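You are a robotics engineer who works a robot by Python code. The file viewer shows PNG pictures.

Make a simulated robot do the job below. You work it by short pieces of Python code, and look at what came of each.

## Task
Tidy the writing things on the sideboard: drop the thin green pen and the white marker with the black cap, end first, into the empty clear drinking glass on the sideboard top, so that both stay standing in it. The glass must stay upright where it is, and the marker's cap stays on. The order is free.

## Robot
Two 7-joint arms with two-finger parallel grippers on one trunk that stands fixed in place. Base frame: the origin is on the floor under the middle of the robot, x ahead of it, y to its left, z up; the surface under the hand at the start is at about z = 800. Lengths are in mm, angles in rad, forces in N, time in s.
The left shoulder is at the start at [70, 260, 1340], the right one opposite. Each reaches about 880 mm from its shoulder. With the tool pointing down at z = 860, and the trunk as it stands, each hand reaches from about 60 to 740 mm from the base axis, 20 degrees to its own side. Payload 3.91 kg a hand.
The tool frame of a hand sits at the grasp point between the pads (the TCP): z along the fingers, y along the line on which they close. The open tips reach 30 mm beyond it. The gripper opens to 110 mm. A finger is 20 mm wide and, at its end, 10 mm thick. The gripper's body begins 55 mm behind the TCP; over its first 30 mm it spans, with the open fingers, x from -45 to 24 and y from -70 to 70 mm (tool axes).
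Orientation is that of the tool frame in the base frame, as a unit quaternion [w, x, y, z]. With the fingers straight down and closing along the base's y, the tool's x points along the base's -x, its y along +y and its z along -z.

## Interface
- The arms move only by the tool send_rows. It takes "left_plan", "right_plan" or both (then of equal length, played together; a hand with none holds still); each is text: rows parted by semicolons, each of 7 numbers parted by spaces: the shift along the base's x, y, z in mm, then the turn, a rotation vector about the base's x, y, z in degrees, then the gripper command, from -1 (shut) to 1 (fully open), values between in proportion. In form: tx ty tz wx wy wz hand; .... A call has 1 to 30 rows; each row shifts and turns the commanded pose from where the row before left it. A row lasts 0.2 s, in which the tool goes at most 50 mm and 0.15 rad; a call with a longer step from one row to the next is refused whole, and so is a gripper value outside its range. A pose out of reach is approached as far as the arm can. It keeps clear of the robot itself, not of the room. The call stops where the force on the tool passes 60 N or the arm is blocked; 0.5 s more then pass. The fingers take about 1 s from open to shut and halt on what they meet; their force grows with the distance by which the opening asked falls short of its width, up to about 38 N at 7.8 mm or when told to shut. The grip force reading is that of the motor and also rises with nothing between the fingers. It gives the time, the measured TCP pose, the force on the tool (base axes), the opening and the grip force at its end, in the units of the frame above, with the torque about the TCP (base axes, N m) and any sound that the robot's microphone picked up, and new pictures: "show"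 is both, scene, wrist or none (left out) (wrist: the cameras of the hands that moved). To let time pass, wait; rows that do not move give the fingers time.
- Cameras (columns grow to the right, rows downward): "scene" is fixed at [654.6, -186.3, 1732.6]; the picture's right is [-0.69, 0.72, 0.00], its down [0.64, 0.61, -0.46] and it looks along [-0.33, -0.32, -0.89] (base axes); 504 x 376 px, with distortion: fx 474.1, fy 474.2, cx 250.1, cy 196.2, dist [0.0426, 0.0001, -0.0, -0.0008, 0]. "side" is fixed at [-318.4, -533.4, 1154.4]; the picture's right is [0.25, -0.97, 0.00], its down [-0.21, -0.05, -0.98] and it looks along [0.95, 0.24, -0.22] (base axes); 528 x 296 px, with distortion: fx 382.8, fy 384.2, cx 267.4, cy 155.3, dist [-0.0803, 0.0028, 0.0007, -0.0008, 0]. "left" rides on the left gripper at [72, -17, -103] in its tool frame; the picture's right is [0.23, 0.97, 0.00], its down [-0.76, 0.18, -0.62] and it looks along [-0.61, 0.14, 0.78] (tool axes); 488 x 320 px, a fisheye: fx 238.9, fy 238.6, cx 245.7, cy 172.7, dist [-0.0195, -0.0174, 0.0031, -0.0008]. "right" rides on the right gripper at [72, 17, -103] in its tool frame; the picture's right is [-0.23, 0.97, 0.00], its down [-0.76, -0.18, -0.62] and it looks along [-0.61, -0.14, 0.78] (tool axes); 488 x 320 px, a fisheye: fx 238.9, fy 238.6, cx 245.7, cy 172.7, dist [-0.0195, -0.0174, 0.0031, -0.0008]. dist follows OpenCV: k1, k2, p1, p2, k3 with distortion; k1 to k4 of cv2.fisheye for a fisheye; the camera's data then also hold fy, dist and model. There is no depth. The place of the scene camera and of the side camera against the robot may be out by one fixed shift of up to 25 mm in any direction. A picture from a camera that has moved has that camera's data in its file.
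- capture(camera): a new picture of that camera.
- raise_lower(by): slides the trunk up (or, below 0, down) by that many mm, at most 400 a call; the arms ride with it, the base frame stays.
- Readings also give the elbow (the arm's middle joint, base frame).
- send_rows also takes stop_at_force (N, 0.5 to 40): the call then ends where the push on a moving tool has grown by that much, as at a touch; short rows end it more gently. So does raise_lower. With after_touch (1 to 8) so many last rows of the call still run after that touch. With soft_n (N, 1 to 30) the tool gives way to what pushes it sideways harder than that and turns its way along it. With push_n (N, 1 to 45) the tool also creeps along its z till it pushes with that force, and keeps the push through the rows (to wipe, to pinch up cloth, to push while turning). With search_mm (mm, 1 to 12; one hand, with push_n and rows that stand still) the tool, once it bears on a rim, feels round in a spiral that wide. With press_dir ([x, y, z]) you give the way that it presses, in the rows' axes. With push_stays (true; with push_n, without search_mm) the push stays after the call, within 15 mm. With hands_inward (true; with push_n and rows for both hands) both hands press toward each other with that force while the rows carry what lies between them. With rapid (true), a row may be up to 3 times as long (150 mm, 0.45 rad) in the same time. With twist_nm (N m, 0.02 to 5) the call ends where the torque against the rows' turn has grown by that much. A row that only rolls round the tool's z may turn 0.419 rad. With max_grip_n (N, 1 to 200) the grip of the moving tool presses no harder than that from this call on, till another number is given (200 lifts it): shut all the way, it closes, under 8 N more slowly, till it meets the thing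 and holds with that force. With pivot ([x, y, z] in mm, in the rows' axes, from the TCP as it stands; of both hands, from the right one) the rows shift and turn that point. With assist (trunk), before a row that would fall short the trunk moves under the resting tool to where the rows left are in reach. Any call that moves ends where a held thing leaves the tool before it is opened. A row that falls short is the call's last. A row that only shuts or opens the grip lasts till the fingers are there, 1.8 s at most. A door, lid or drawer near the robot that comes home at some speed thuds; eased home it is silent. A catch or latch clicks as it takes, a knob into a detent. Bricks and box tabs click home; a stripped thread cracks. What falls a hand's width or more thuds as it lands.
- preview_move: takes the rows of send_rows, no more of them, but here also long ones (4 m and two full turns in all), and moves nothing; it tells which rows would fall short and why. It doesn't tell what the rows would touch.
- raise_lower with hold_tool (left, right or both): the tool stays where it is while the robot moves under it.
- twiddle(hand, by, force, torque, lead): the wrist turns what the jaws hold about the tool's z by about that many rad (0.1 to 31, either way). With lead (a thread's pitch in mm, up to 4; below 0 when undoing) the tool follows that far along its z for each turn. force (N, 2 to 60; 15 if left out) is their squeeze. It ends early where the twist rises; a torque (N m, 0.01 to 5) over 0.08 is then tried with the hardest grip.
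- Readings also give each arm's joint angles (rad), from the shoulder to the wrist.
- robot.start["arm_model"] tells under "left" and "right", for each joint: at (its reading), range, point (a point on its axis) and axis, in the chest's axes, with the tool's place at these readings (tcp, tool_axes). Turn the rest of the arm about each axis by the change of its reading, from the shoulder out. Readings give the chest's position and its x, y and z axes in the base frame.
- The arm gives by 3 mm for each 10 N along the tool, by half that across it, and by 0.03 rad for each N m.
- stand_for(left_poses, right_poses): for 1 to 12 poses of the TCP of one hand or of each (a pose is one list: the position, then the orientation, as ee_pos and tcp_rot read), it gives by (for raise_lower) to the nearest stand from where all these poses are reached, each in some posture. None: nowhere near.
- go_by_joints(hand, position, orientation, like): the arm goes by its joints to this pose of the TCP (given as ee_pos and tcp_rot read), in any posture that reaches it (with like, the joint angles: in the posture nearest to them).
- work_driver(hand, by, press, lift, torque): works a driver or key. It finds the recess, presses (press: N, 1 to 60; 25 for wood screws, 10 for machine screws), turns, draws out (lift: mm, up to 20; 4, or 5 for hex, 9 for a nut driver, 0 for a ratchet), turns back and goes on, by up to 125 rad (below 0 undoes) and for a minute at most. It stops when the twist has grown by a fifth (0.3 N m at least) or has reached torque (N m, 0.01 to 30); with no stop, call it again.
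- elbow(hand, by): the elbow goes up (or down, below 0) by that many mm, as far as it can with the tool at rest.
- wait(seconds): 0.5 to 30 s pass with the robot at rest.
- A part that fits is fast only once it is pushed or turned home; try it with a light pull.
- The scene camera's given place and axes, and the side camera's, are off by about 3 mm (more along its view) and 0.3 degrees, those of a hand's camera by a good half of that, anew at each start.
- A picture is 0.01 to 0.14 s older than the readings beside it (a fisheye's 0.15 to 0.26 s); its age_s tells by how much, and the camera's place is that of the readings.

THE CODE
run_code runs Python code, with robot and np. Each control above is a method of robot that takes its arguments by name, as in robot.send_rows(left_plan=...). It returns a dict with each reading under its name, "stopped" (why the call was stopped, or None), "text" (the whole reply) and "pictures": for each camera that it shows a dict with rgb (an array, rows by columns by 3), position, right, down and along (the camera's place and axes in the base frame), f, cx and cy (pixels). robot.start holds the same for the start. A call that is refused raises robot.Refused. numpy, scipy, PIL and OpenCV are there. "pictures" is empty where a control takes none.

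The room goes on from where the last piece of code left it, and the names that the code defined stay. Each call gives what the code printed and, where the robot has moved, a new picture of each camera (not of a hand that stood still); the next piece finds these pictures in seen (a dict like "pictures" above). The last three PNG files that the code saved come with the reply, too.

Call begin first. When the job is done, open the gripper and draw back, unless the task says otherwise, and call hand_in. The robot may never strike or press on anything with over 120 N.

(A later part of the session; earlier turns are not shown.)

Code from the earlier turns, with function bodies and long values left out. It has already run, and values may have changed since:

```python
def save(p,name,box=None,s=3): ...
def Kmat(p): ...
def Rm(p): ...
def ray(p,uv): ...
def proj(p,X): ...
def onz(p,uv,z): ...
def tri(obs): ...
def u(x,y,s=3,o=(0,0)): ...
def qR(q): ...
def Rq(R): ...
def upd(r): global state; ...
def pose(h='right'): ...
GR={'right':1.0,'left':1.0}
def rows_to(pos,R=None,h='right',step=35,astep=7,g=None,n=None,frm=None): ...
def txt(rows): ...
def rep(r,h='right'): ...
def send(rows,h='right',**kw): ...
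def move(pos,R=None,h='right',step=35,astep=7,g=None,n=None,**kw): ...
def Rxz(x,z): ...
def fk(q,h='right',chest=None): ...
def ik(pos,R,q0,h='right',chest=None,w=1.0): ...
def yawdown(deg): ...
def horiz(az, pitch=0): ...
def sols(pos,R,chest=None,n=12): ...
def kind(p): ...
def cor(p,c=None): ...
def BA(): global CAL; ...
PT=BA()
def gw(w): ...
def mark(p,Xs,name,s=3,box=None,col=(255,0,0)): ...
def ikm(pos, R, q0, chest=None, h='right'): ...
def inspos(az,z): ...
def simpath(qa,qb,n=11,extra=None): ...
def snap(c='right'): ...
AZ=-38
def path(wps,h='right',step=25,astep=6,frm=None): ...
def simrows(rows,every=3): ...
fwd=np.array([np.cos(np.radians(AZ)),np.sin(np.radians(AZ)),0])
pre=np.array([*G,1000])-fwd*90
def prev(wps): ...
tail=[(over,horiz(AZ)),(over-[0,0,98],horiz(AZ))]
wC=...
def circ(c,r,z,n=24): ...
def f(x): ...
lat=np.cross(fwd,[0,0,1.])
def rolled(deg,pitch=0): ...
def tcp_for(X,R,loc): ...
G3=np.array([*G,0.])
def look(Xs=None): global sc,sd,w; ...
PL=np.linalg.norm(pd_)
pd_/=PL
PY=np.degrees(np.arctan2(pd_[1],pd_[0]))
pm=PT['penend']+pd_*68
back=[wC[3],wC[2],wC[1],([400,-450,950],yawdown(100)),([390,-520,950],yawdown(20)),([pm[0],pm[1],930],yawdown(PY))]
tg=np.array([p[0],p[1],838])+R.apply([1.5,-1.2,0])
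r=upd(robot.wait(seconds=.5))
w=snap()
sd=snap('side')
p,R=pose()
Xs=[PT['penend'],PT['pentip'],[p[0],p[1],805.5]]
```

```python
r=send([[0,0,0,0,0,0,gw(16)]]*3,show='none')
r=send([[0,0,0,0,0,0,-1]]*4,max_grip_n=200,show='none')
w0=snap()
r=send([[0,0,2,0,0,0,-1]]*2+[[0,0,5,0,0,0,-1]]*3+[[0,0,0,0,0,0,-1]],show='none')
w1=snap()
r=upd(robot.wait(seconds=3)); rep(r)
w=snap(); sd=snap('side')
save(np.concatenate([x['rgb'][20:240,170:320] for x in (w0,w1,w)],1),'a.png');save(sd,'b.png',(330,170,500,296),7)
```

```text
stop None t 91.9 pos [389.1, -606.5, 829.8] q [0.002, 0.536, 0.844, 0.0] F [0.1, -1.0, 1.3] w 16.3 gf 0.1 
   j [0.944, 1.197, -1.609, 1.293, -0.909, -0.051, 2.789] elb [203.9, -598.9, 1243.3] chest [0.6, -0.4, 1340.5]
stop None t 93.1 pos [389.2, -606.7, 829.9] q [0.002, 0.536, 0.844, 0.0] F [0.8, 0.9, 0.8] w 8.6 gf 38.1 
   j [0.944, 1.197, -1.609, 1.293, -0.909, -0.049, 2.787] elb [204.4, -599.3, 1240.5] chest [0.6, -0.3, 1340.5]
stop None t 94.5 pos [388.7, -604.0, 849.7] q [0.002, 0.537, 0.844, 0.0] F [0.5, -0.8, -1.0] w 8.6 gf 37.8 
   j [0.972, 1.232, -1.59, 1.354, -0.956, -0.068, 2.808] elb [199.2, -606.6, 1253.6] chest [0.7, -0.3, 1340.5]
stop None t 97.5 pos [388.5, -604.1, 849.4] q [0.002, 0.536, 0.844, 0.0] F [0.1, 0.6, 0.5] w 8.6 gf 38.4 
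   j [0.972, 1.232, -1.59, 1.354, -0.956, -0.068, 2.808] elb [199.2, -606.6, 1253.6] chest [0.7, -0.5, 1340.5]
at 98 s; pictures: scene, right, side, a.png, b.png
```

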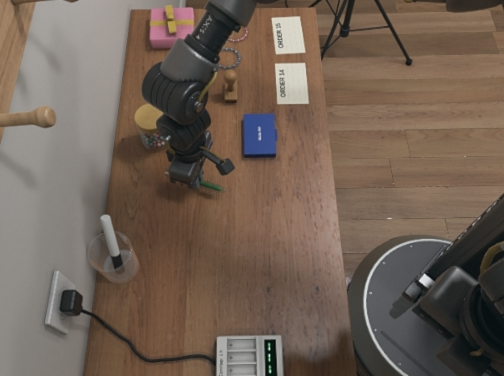

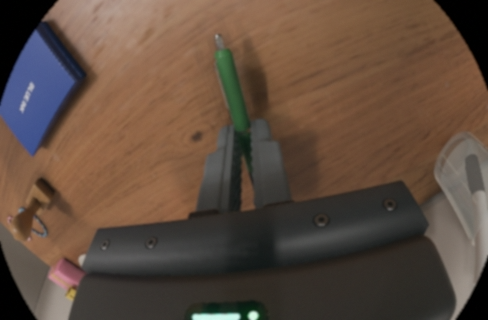

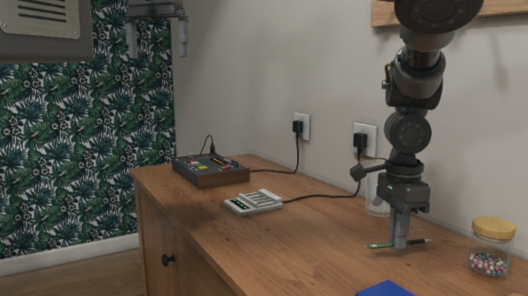

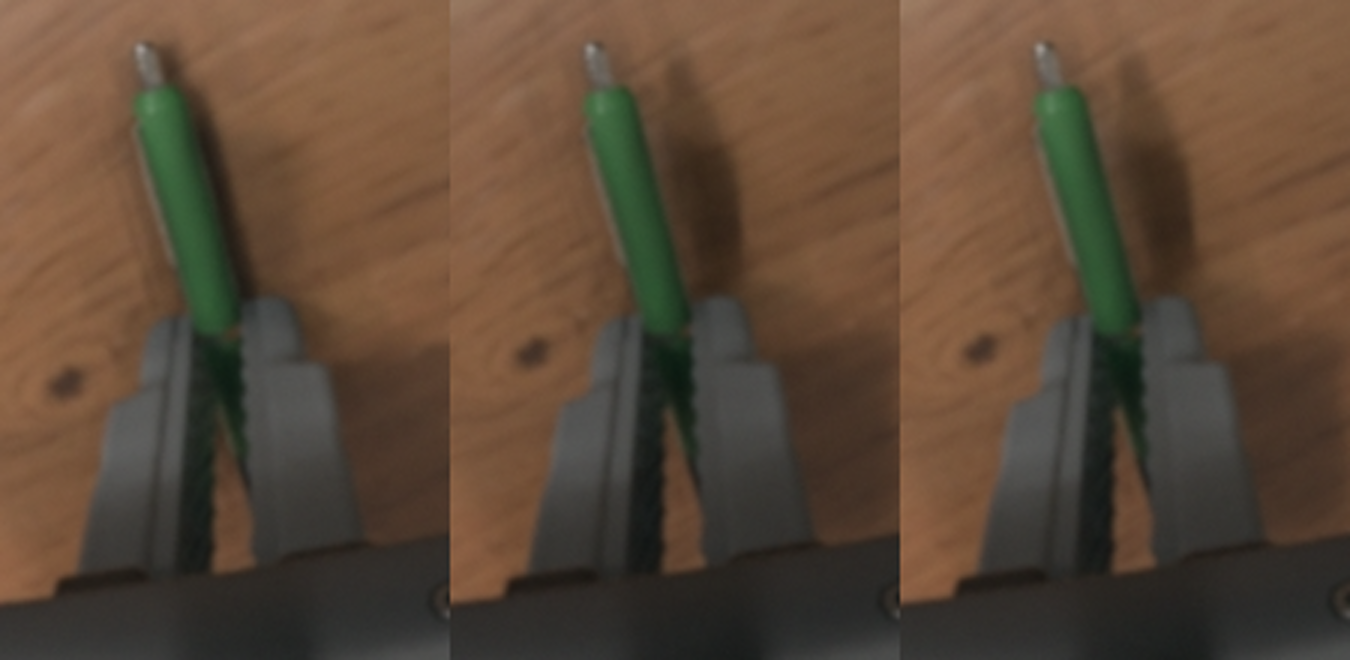

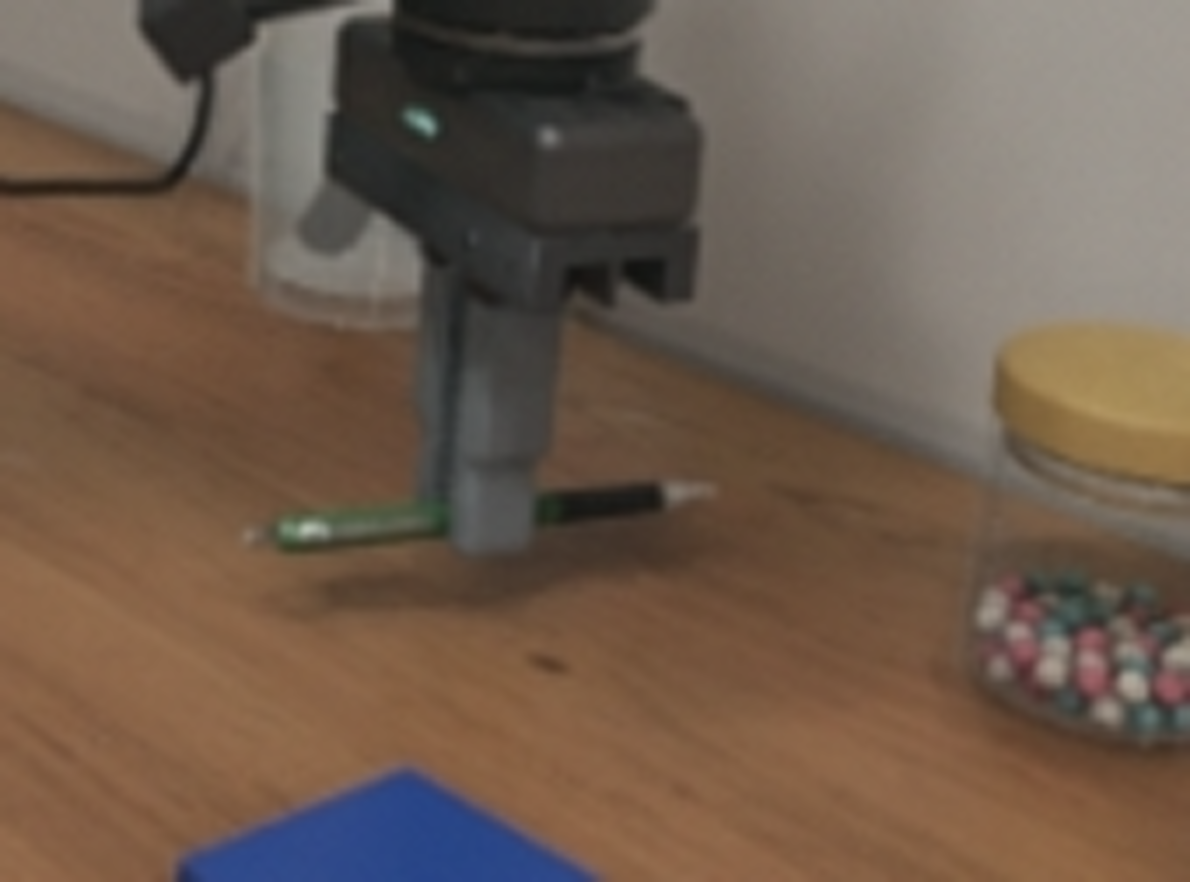

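```python
go=[([pm[0],pm[1],915],yawdown(PY)),([390,-520,930],yawdown(20)),([400,-450,940],yawdown(100)),wC[1]]
t=prev(go+wC[2:]+tail)
if 'every row' in t:
    r=send(path(go[:2],step=18,astep=6),show='none')
    if not r['stopped']: r=send(path(go[2:],astep=6),show='none')
    w2=snap(); save(np.concatenate([x['rgb'][20:240,170:320] for x in (w,w2)],1),'a.png')
```

```text
every row is in reach
stop None t 101.7 pos [390.0, -521.6, 928.8] q [0.0, -0.174, 0.985, -0.004] F [-0.2, 0.0, -0.4] w 8.6 gf 38.7 
   j [1.196, 1.285, -1.62, 1.777, -1.189, -0.192, 1.679] elb [195.2, -613.2, 1287.6] chest [-0.3, 0.2, 1338.2]
stop None t 107.8 pos [439.7, -389.9, 960.8] q [0.0, 1.0, -0.002, 0.001] F [0.3, 0.4, -0.3] w 8.6 gf 37.7 
   j [1.431, 0.993, -1.805, 1.911, -1.26, -0.188, -0.67] elb [296.5, -560.7, 1302.6] chest [1.1, -0.9, 1341.3]
at 108 s; pictures: scene, right, side, a.png
```

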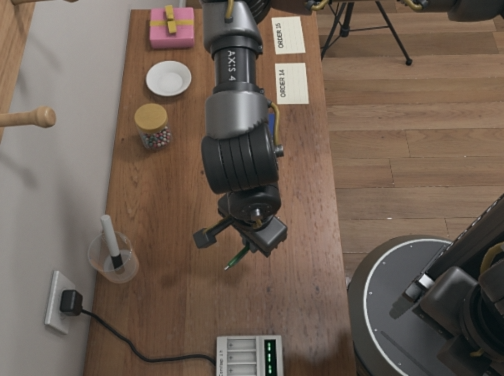

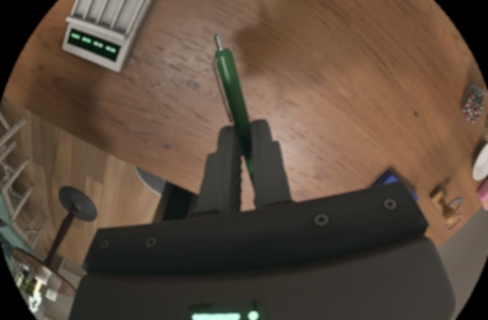

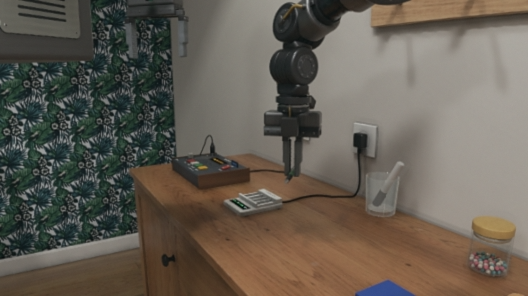

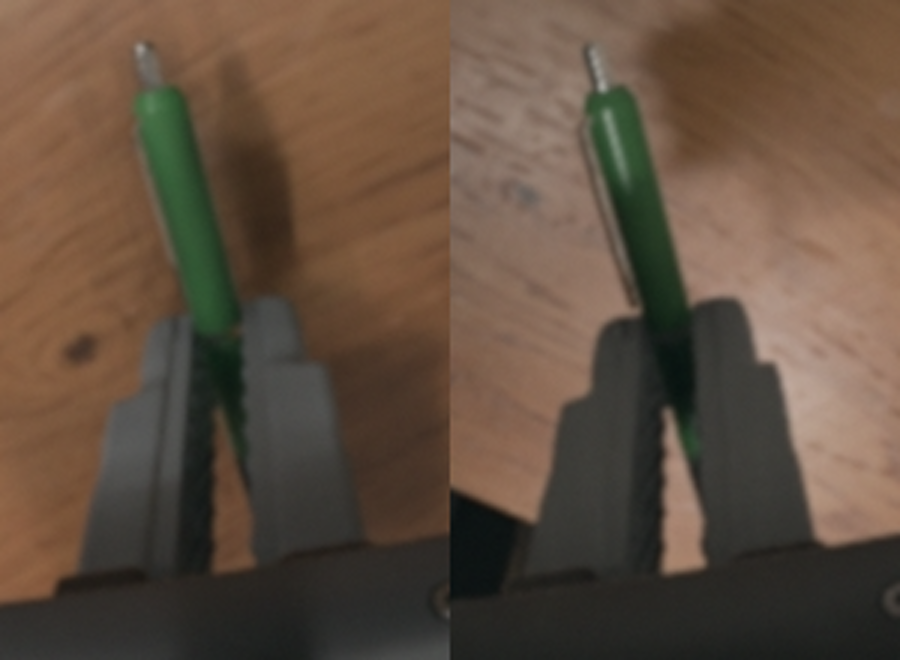

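```python
sd0=snap('side'); sc0=snap('scene')
r=send(path(wC[2:3],astep=4.5),show='none')
if not r['stopped']: r=send(path(wC[3:],astep=4,step=18),show='none')
r=upd(robot.wait(seconds=.5)); rep(r)
p,R=pose()
def loc(X): X=np.array(X)-G3; return np.array([X@fwd,X@lat,X[2]])
MT,e=tri([(cor(sc0),u(285,178,8,(70,195))),(cor(sd0),u(566,268,8,(330,130)))]); print(loc(MT),e)
MB,e=tri([(cor(sc0),u(399,603,8,(70,195))),(cor(sd0),u(367,594,8,(330,130)))]); print(loc(MB),e,np.linalg.norm(MT-MB))
w=snap(); sd=snap('side'); sc=snap('scene')
Xs=[p+R.apply([68,0,24.5]),p+R.apply([-71.5,0,24.5]),MT,MB]
mark(w,Xs,'a.png',2);mark(sd0,Xs,'b.png',8,(330,130,450,235));mark(sc,Xs,'c.png',7,(60,170,220,320))
```

```text
stop None t 111.6 pos [551.1, -389.8, 1000.6] q [0.0, 0.792, -0.001, 0.611] F [0.0, 0.2, -0.4] w 8.6 gf 38.0 
   j [0.791, 1.084, -1.777, 1.932, 0.953, -0.654, -2.15] elb [209.3, -580.0, 1194.8] chest [0.8, -1.0, 1341.8]
stop None t 114.7 pos [546.4, -520.9, 997.8] q [0.23, 0.67, -0.23, 0.668] F [-0.1, -0.1, -1.0] w 8.6 gf 37.7 
   j [0.332, 0.799, -1.077, 1.602, 1.415, -0.677, -2.606] elb [176.2, -512.4, 1078.0] chest [-0.5, 0.2, 1340.5]
stop None t 115.2 pos [546.6, -520.8, 997.9] q [0.228, 0.67, -0.229, 0.668] F [0.2, 0.3, -0.1] w 8.6 gf 38.3 
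   j [0.332, 0.801, -1.079, 1.602, 1.415, -0.677, -2.604] elb [176.2, -512.4, 1078.0] chest [-0.4, 0.2, 1340.5]
[ -4.34  49.36 934.85] [array([0.5, 0.5]), array([ 0.5, -0.3])]
[ -0.53 -13.84 817.75] [array([0.7, 0.6]), array([ 0.7, -0.3])] 133.12227819831315
at 115 s; pictures: scene, right, side, a.png, b.png, c.png
```

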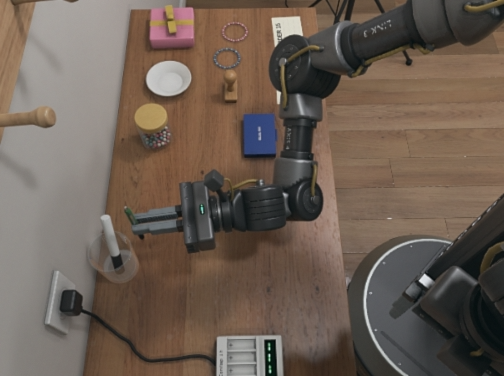

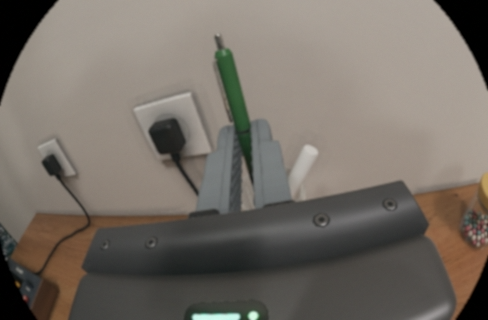

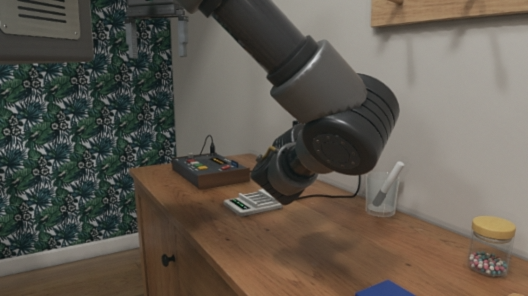

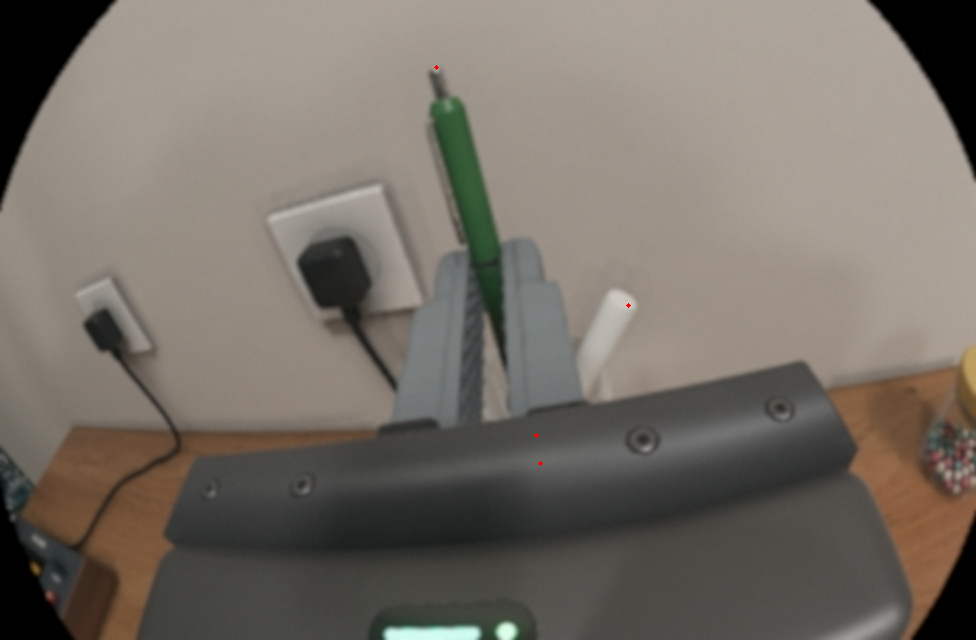

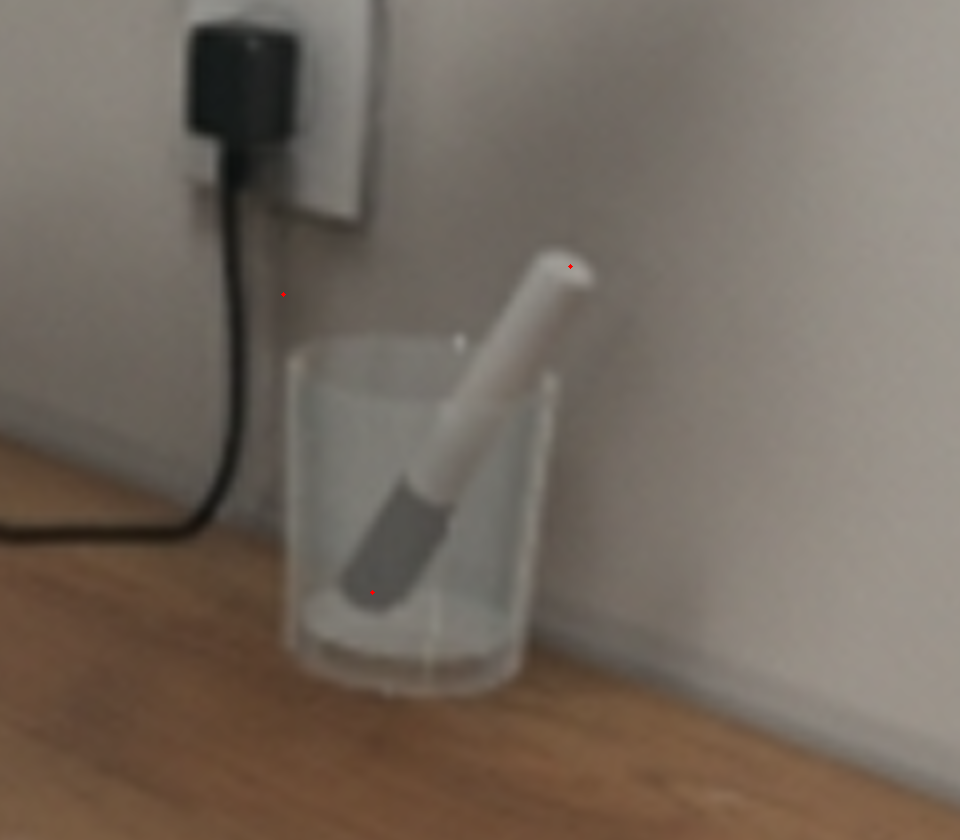

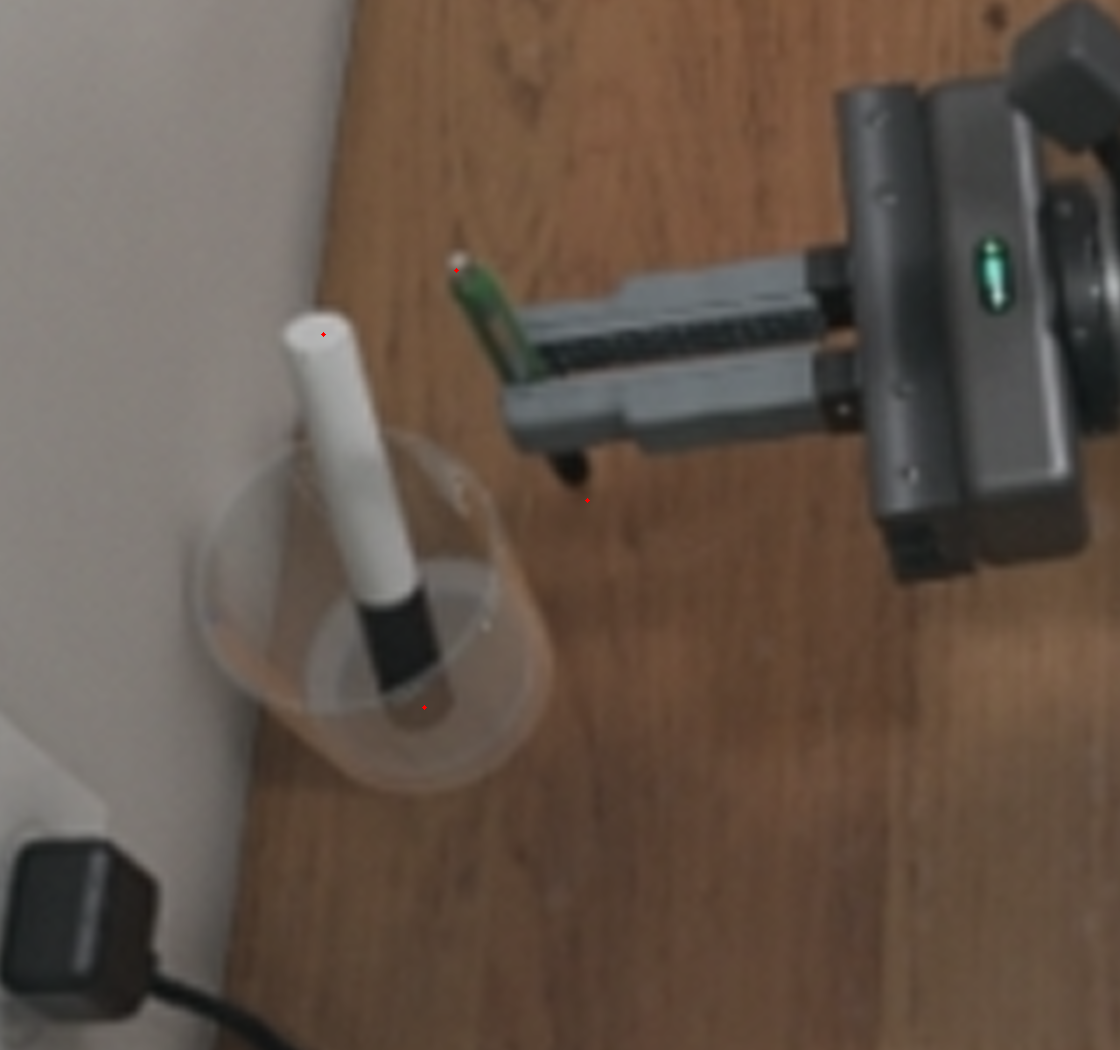

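```python
Rp=rolled(-12)
def W3(f_,l_,z): return G3+fwd*f_+lat*l_+[0,0,z]
hov=tcp_for(W3(-20.5,-14,980),Rp,[0,0,24.5])
fin=tcp_for(W3(-20.5,-9,912),Rp,[0,0,24.5])
t=prev([(hov,Rp),(fin,Rp)])
if 'every row' in t:
    r=move(hov,Rp,step=10,astep=3,show='none'); r=upd(robot.wait(seconds=.5)); rep(r)
    p,R=pose(); print(loc(p+R.apply([-71.5,0,24.5])))
    look([p+R.apply([68,0,24.5]),p+R.apply([-71.5,0,24.5])])
```

```text
every row is in reach
stop None t 116.9 pos [590.8, -543.9, 978.6] q [0.302, 0.688, -0.161, 0.64] F [0.3, -0.2, -1.2] w 8.6 gf 37.7 
   j [0.387, 0.74, -1.016, 1.361, 1.206, -0.632, -2.623] elb [196.6, -495.9, 1070.5] chest [0.4, -0.2, 1339.8]
stop None t 117.4 pos [590.7, -544.0, 978.6] q [0.302, 0.688, -0.161, 0.64] F [-0.5, -0.5, -0.7] w 8.6 gf 37.8 
   j [0.387, 0.74, -1.016, 1.363, 1.206, -0.632, -2.623] elb [196.6, -495.9, 1070.5] chest [0.6, -0.2, 1339.8]
[-19.18   3.6  908.72]
at 117 s; pictures: scene, right, side, a.png, b.png, c.png
```

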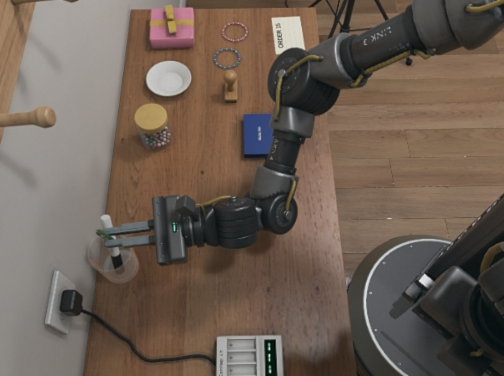

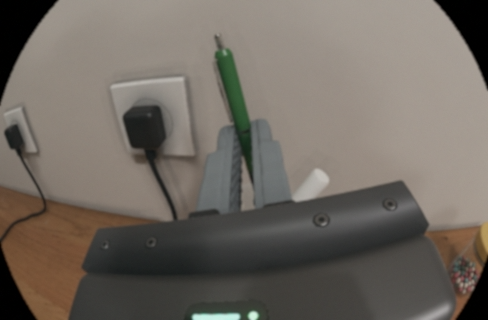

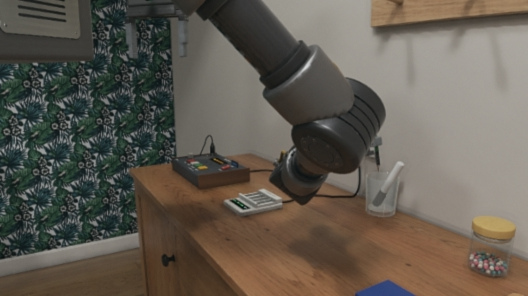

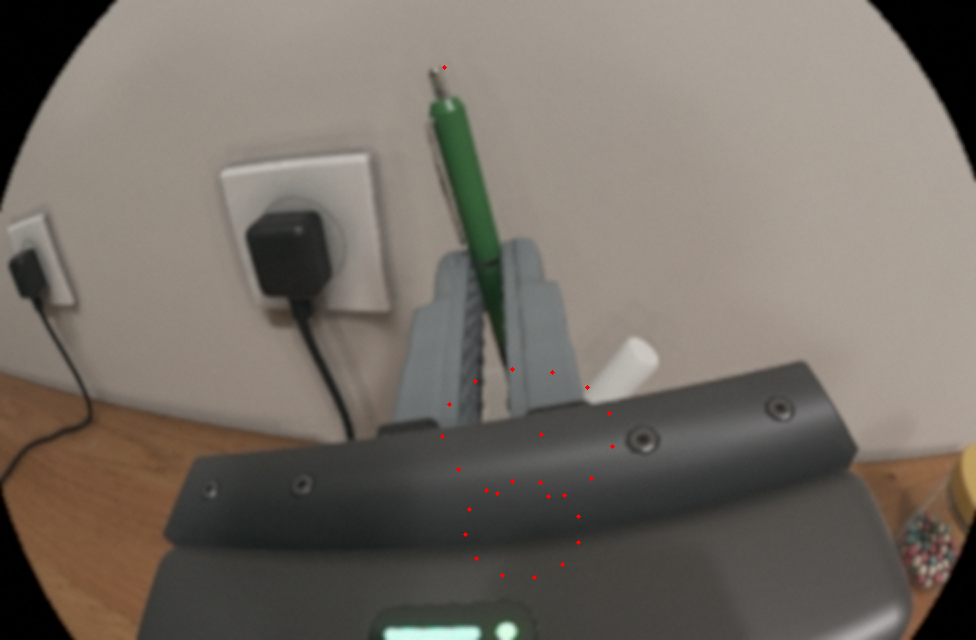

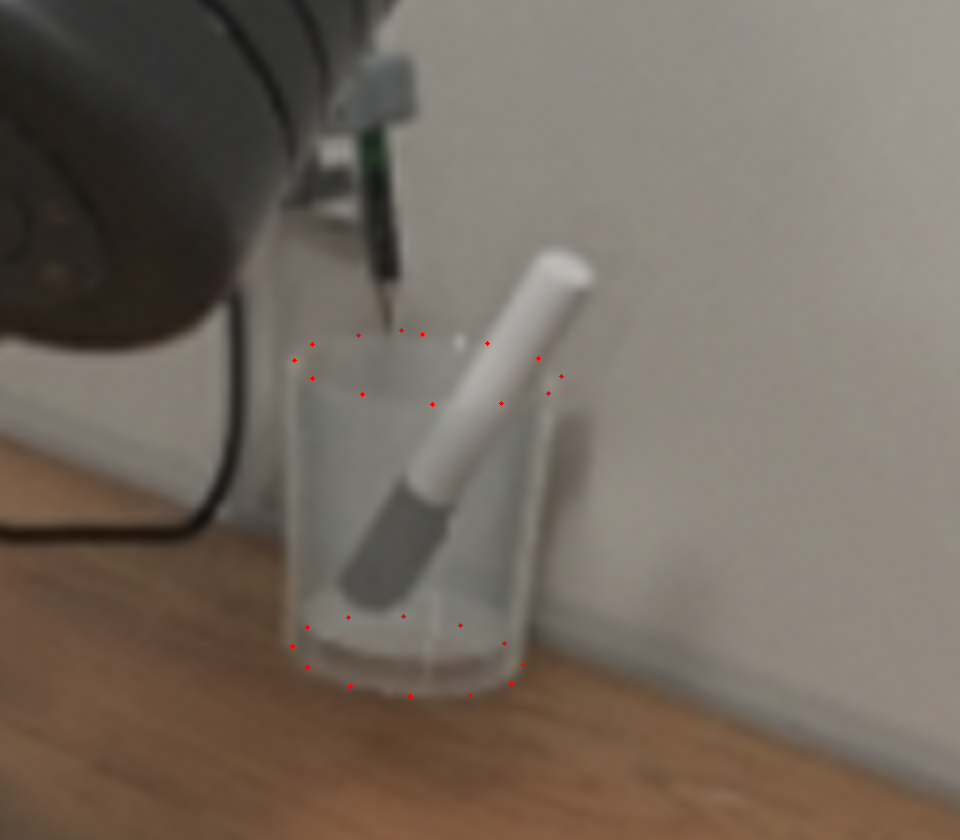

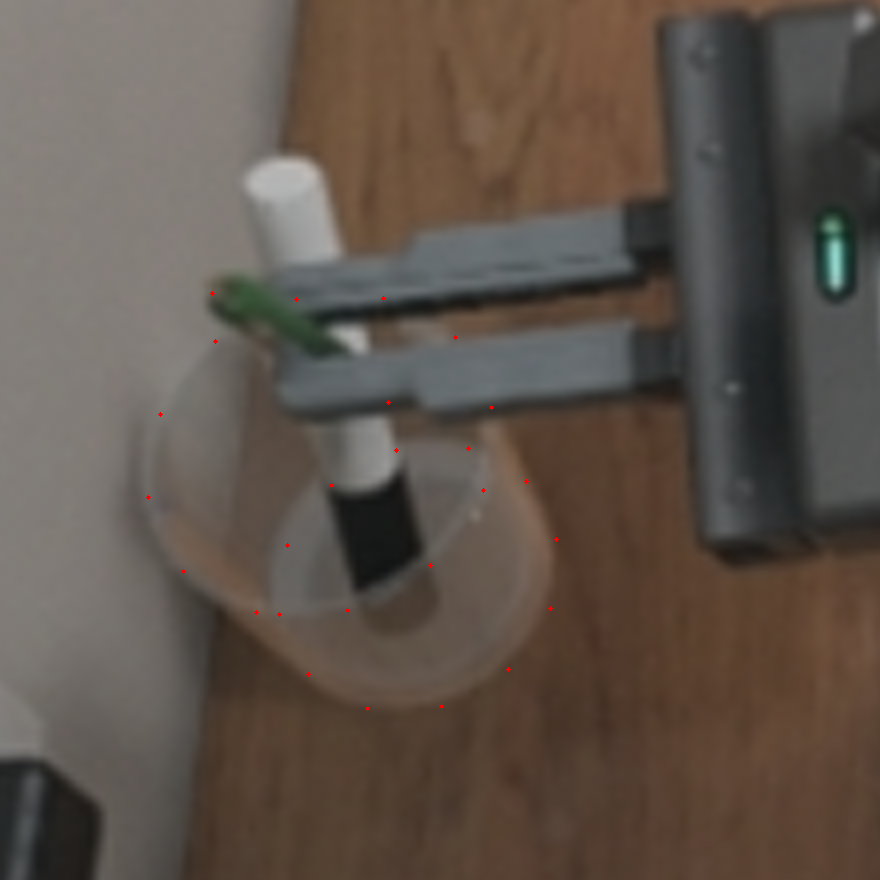

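```python
fin=tcp_for(W3(-19.5,-9,912),Rp,[0,0,24.5])
r=move(fin,Rp,step=5,stop_at_force=3,show='none'); r=upd(robot.wait(seconds=.5)); rep(r)
p,R=pose(); print(loc(p+R.apply([-71.5,0,24.5])),loc(p+R.apply([0,0,24.5])))
look([p+R.apply([68,0,24.5]),p+R.apply([-71.5,0,24.5])])
```

```text
stop None t 120.6 pos [591.0, -545.9, 913.9] q [0.299, 0.688, -0.158, 0.641] F [-0.2, -0.9, -1.3] w 8.6 gf 37.9 
   j [0.37, 0.627, -1.016, 1.084, 1.14, -0.492, -2.442] elb [202.3, -462.2, 1042.7] chest [0.6, -0.2, 1339.8]
stop None t 121.1 pos [590.9, -545.8, 914.0] q [0.3, 0.689, -0.159, 0.641] F [0.1, 0.2, -0.7] w 8.6 gf 37.7 
   j [0.37, 0.627, -1.016, 1.086, 1.14, -0.492, -2.442] elb [203.3, -464.4, 1045.0] chest [0.5, -0.1, 1339.8]
[-17.87   4.74 844.11] [-17.91 -10.23 914.02]
at 121 s; pictures: scene, right, side, a.png, b.png, c.png
```

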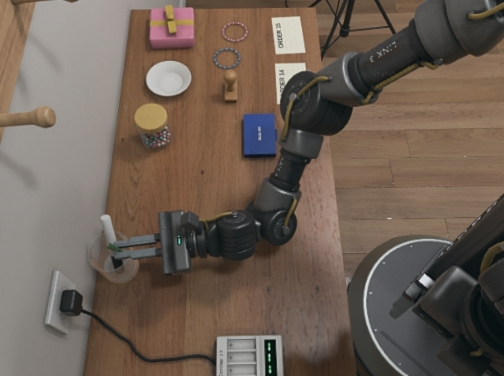

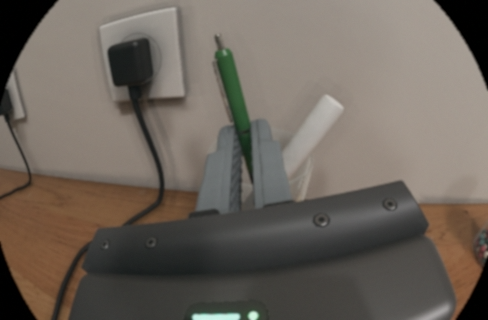

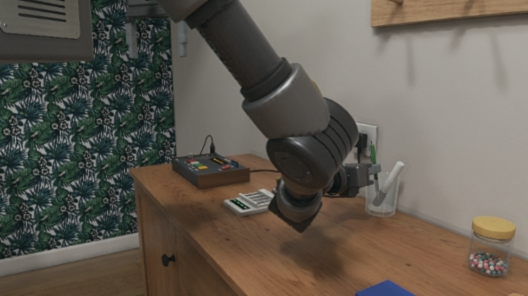

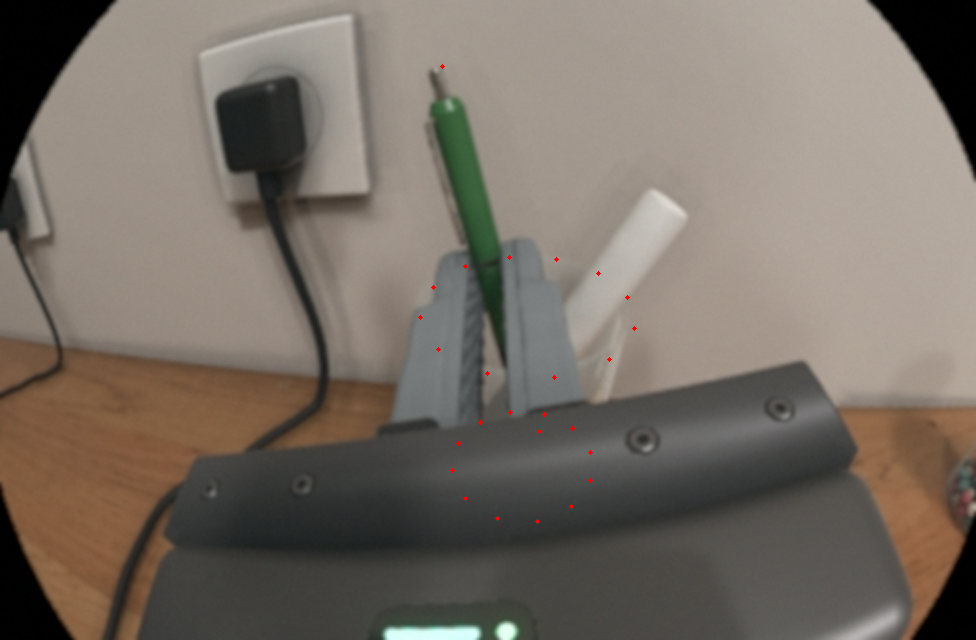

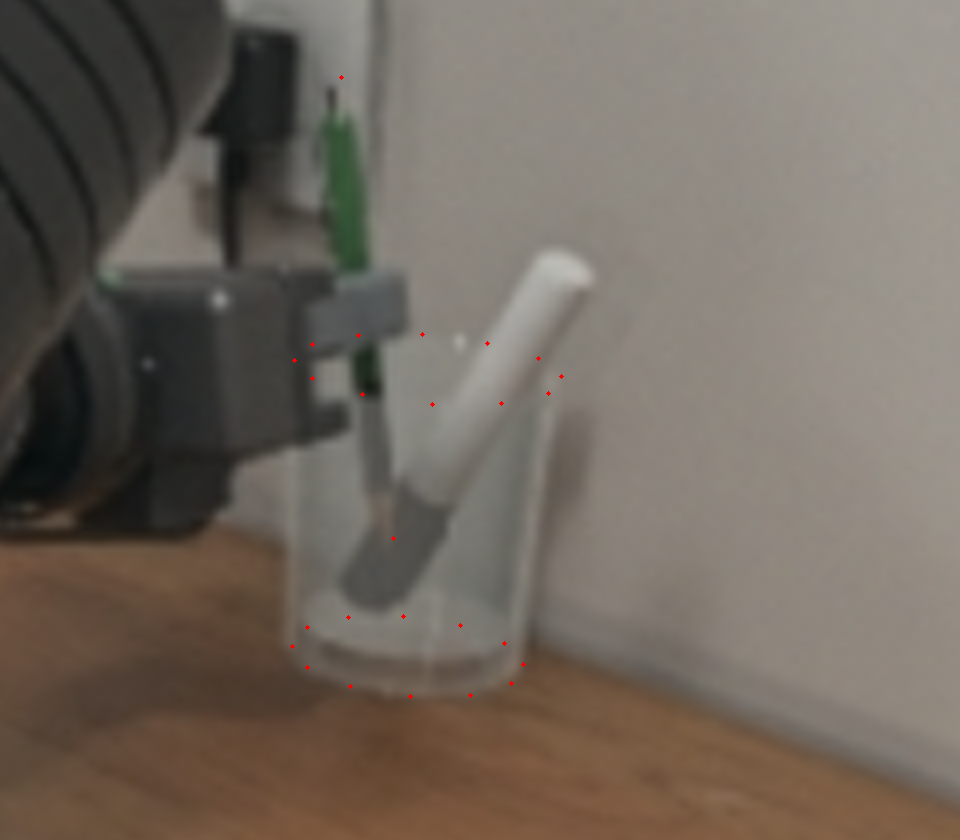

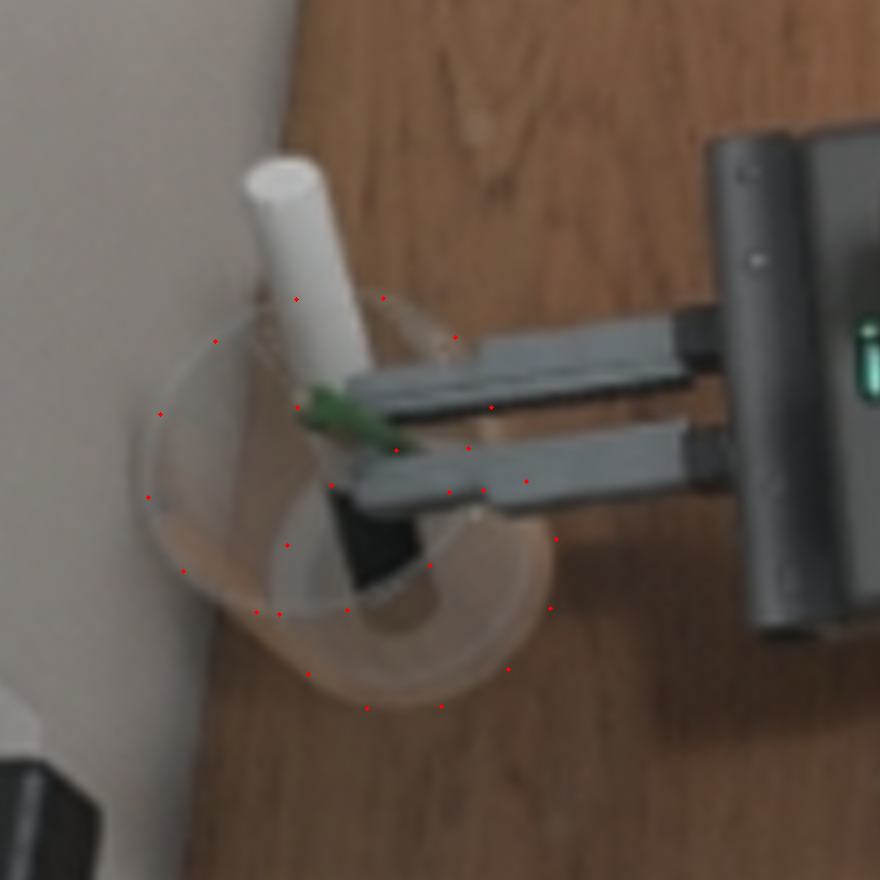

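```python
r=send([[0,0,-1,0,0,0,-1]]*2,stop_at_force=3,show='none')
r=send([[0,0,0,0,0,0,gw(20)]]*4,show='none')
r=upd(robot.wait(seconds=1)); rep(r)
look()
```

```text
stop None t 121.9 pos [591.2, -544.9, 910.8] q [0.3, 0.689, -0.159, 0.641] F [0.0, 0.5, -1.3] w 8.6 gf 38.0 
   j [0.37, 0.62, -1.016, 1.07, 1.138, -0.487, -2.436] elb [202.1, -461.1, 1048.7] chest [0.6, -0.1, 1339.8]
stop None t 123.0 pos [591.0, -545.1, 911.7] q [0.3, 0.689, -0.159, 0.641] F [-1.5, -0.3, -0.1] w 19.7 gf 0.1 
   j [0.37, 0.621, -1.016, 1.072, 1.136, -0.487, -2.436] elb [202.5, -458.3, 1048.2] chest [0.5, -0.2, 1339.8]
stop None t 124.0 pos [591.0, -545.1, 911.7] q [0.3, 0.689, -0.159, 0.641] F [0.6, -0.4, 0.0] w 19.7 gf 0.0 
   j [0.37, 0.621, -1.016, 1.072, 1.136, -0.487, -2.436] elb [202.5, -458.3, 1048.2] chest [0.5, -0.1, 1339.8]
at 124 s; pictures: scene, right, side, a.png, b.png, c.png
```

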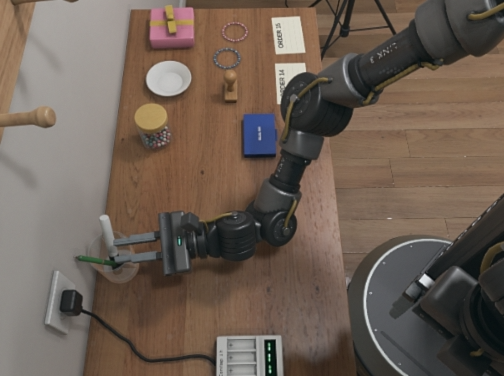

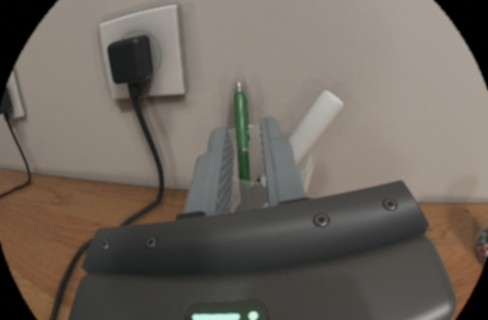

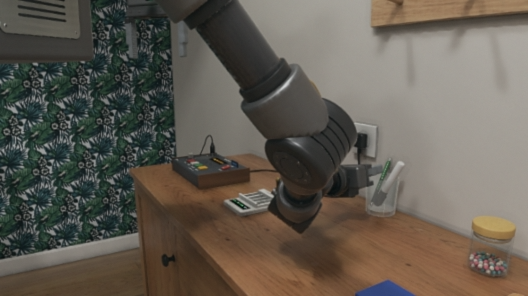

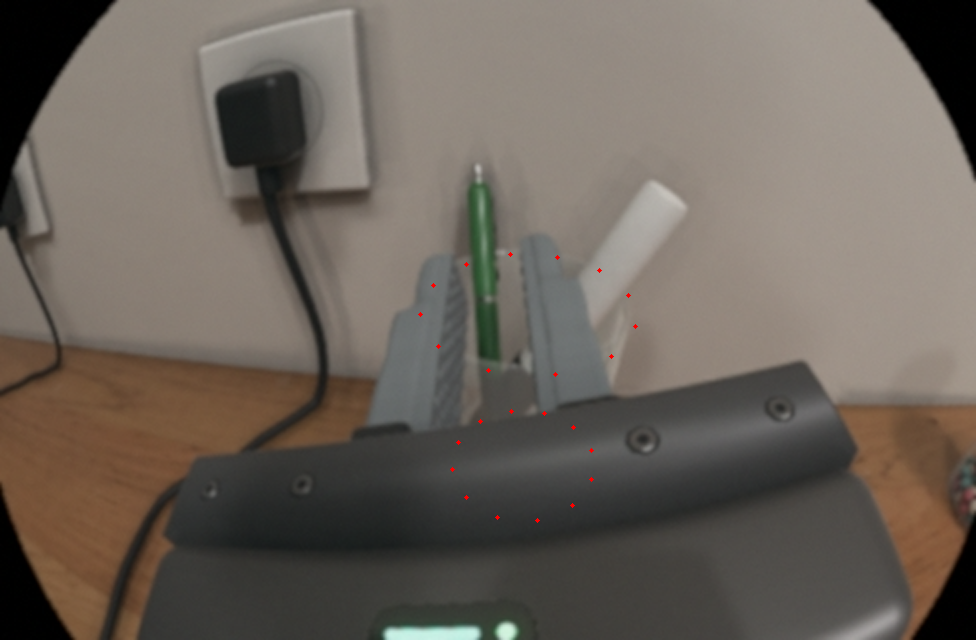

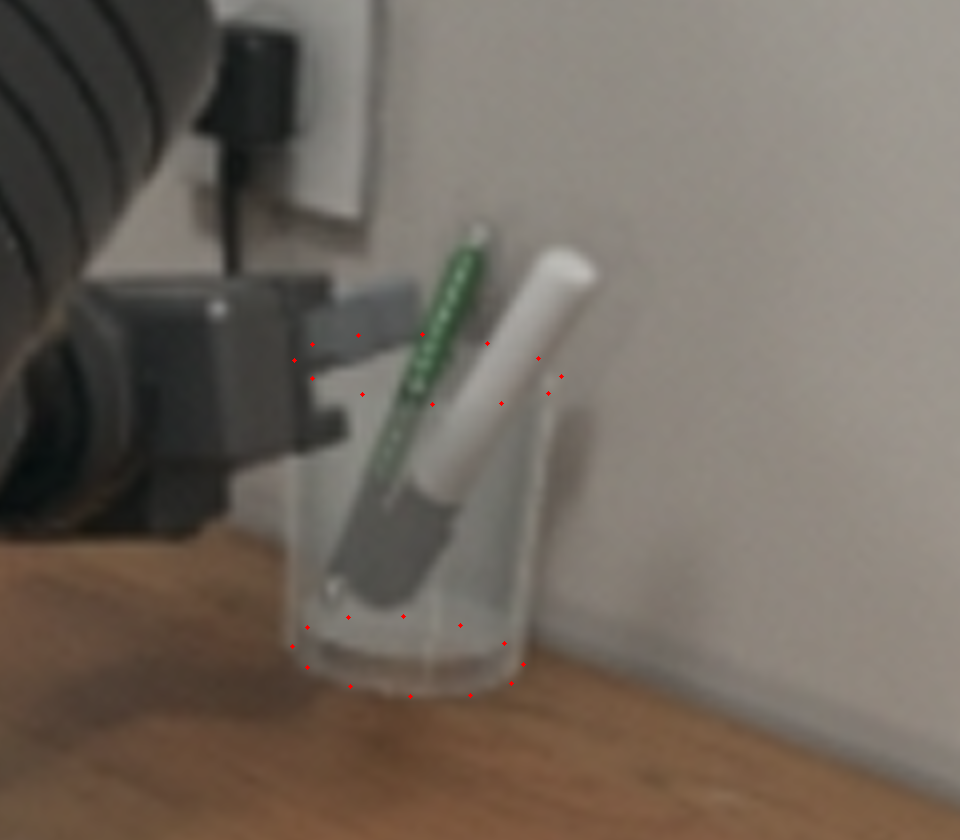

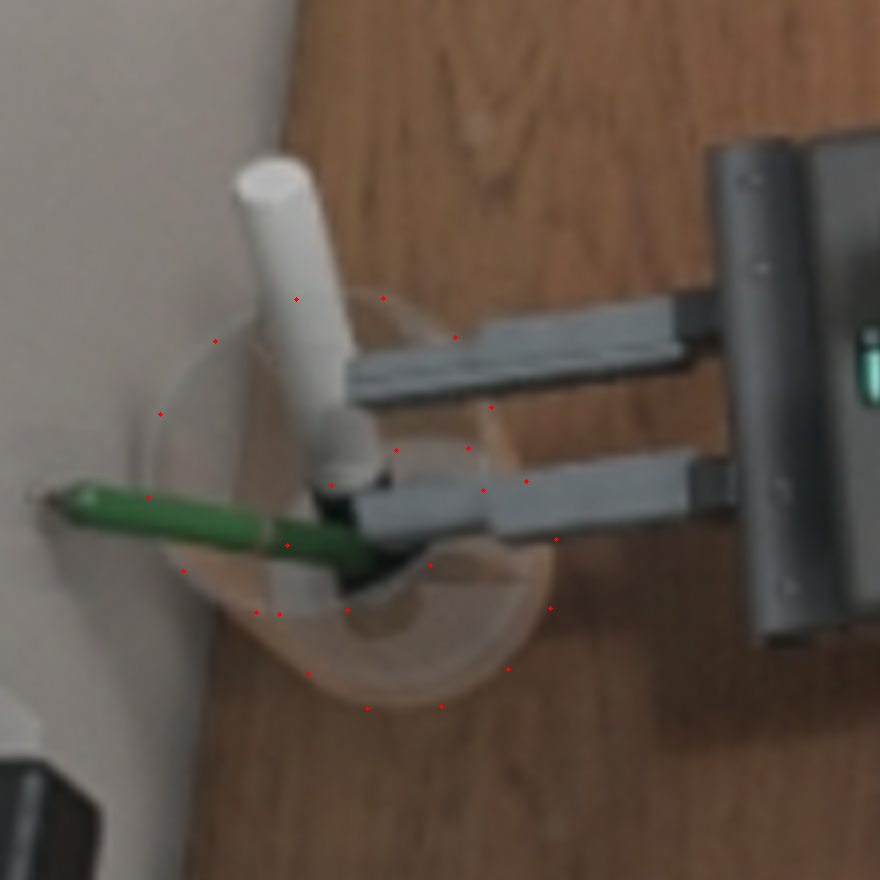

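```python
p,R=pose()
wps=[(p-fwd*30+[0,0,12],Rp),(pre-fwd*10+[0,0,-30],horiz(AZ))]
t=prev(wps)
r=send(path(wps,step=10,astep=3),show='none')
r=send([[0,0,0,0,0,0,1]]*3,show='none')
r=upd(robot.wait(seconds=2)); rep(r)
w=snap(); sd=snap('side'); sc=snap('scene')
save(w,'a.png',(170,90,370,230),6);save(sd,'b.png',(345,140,425,225),12);save(sc,'c.png',(60,200,160,300),10)
```

```text
every row is in reach
stop None t 126.4 pos [537.2, -519.2, 969.9] q [0.228, 0.67, -0.229, 0.669] F [0.4, 0.0, -0.2] w 19.7 gf 0.0 
   j [0.204, 0.716, -0.892, 1.548, 1.311, -0.546, -2.595] elb [151.3, -486.7, 1048.2] chest [-1.1, -0.8, 1340.1]
stop None t 128.0 pos [537.7, -519.1, 970.1] q [0.229, 0.67, -0.231, 0.668] F [0.5, 0.0, -0.7] w 109.9 gf 0.1 
   j [0.204, 0.716, -0.89, 1.55, 1.311, -0.548, -2.595] elb [151.3, -486.7, 1048.2] chest [-0.8, -0.9, 1340.1]
stop None t 130.0 pos [537.7, -519.1, 970.1] q [0.229, 0.67, -0.231, 0.668] F [0.1, 0.8, -0.1] w 109.9 gf 0.0 
   j [0.204, 0.716, -0.89, 1.55, 1.311, -0.548, -2.595] elb [151.3, -486.7, 1048.2] chest [-0.8, -0.9, 1340.1]
at 130 s; pictures: scene, right, side, a.png, b.png, c.png
```

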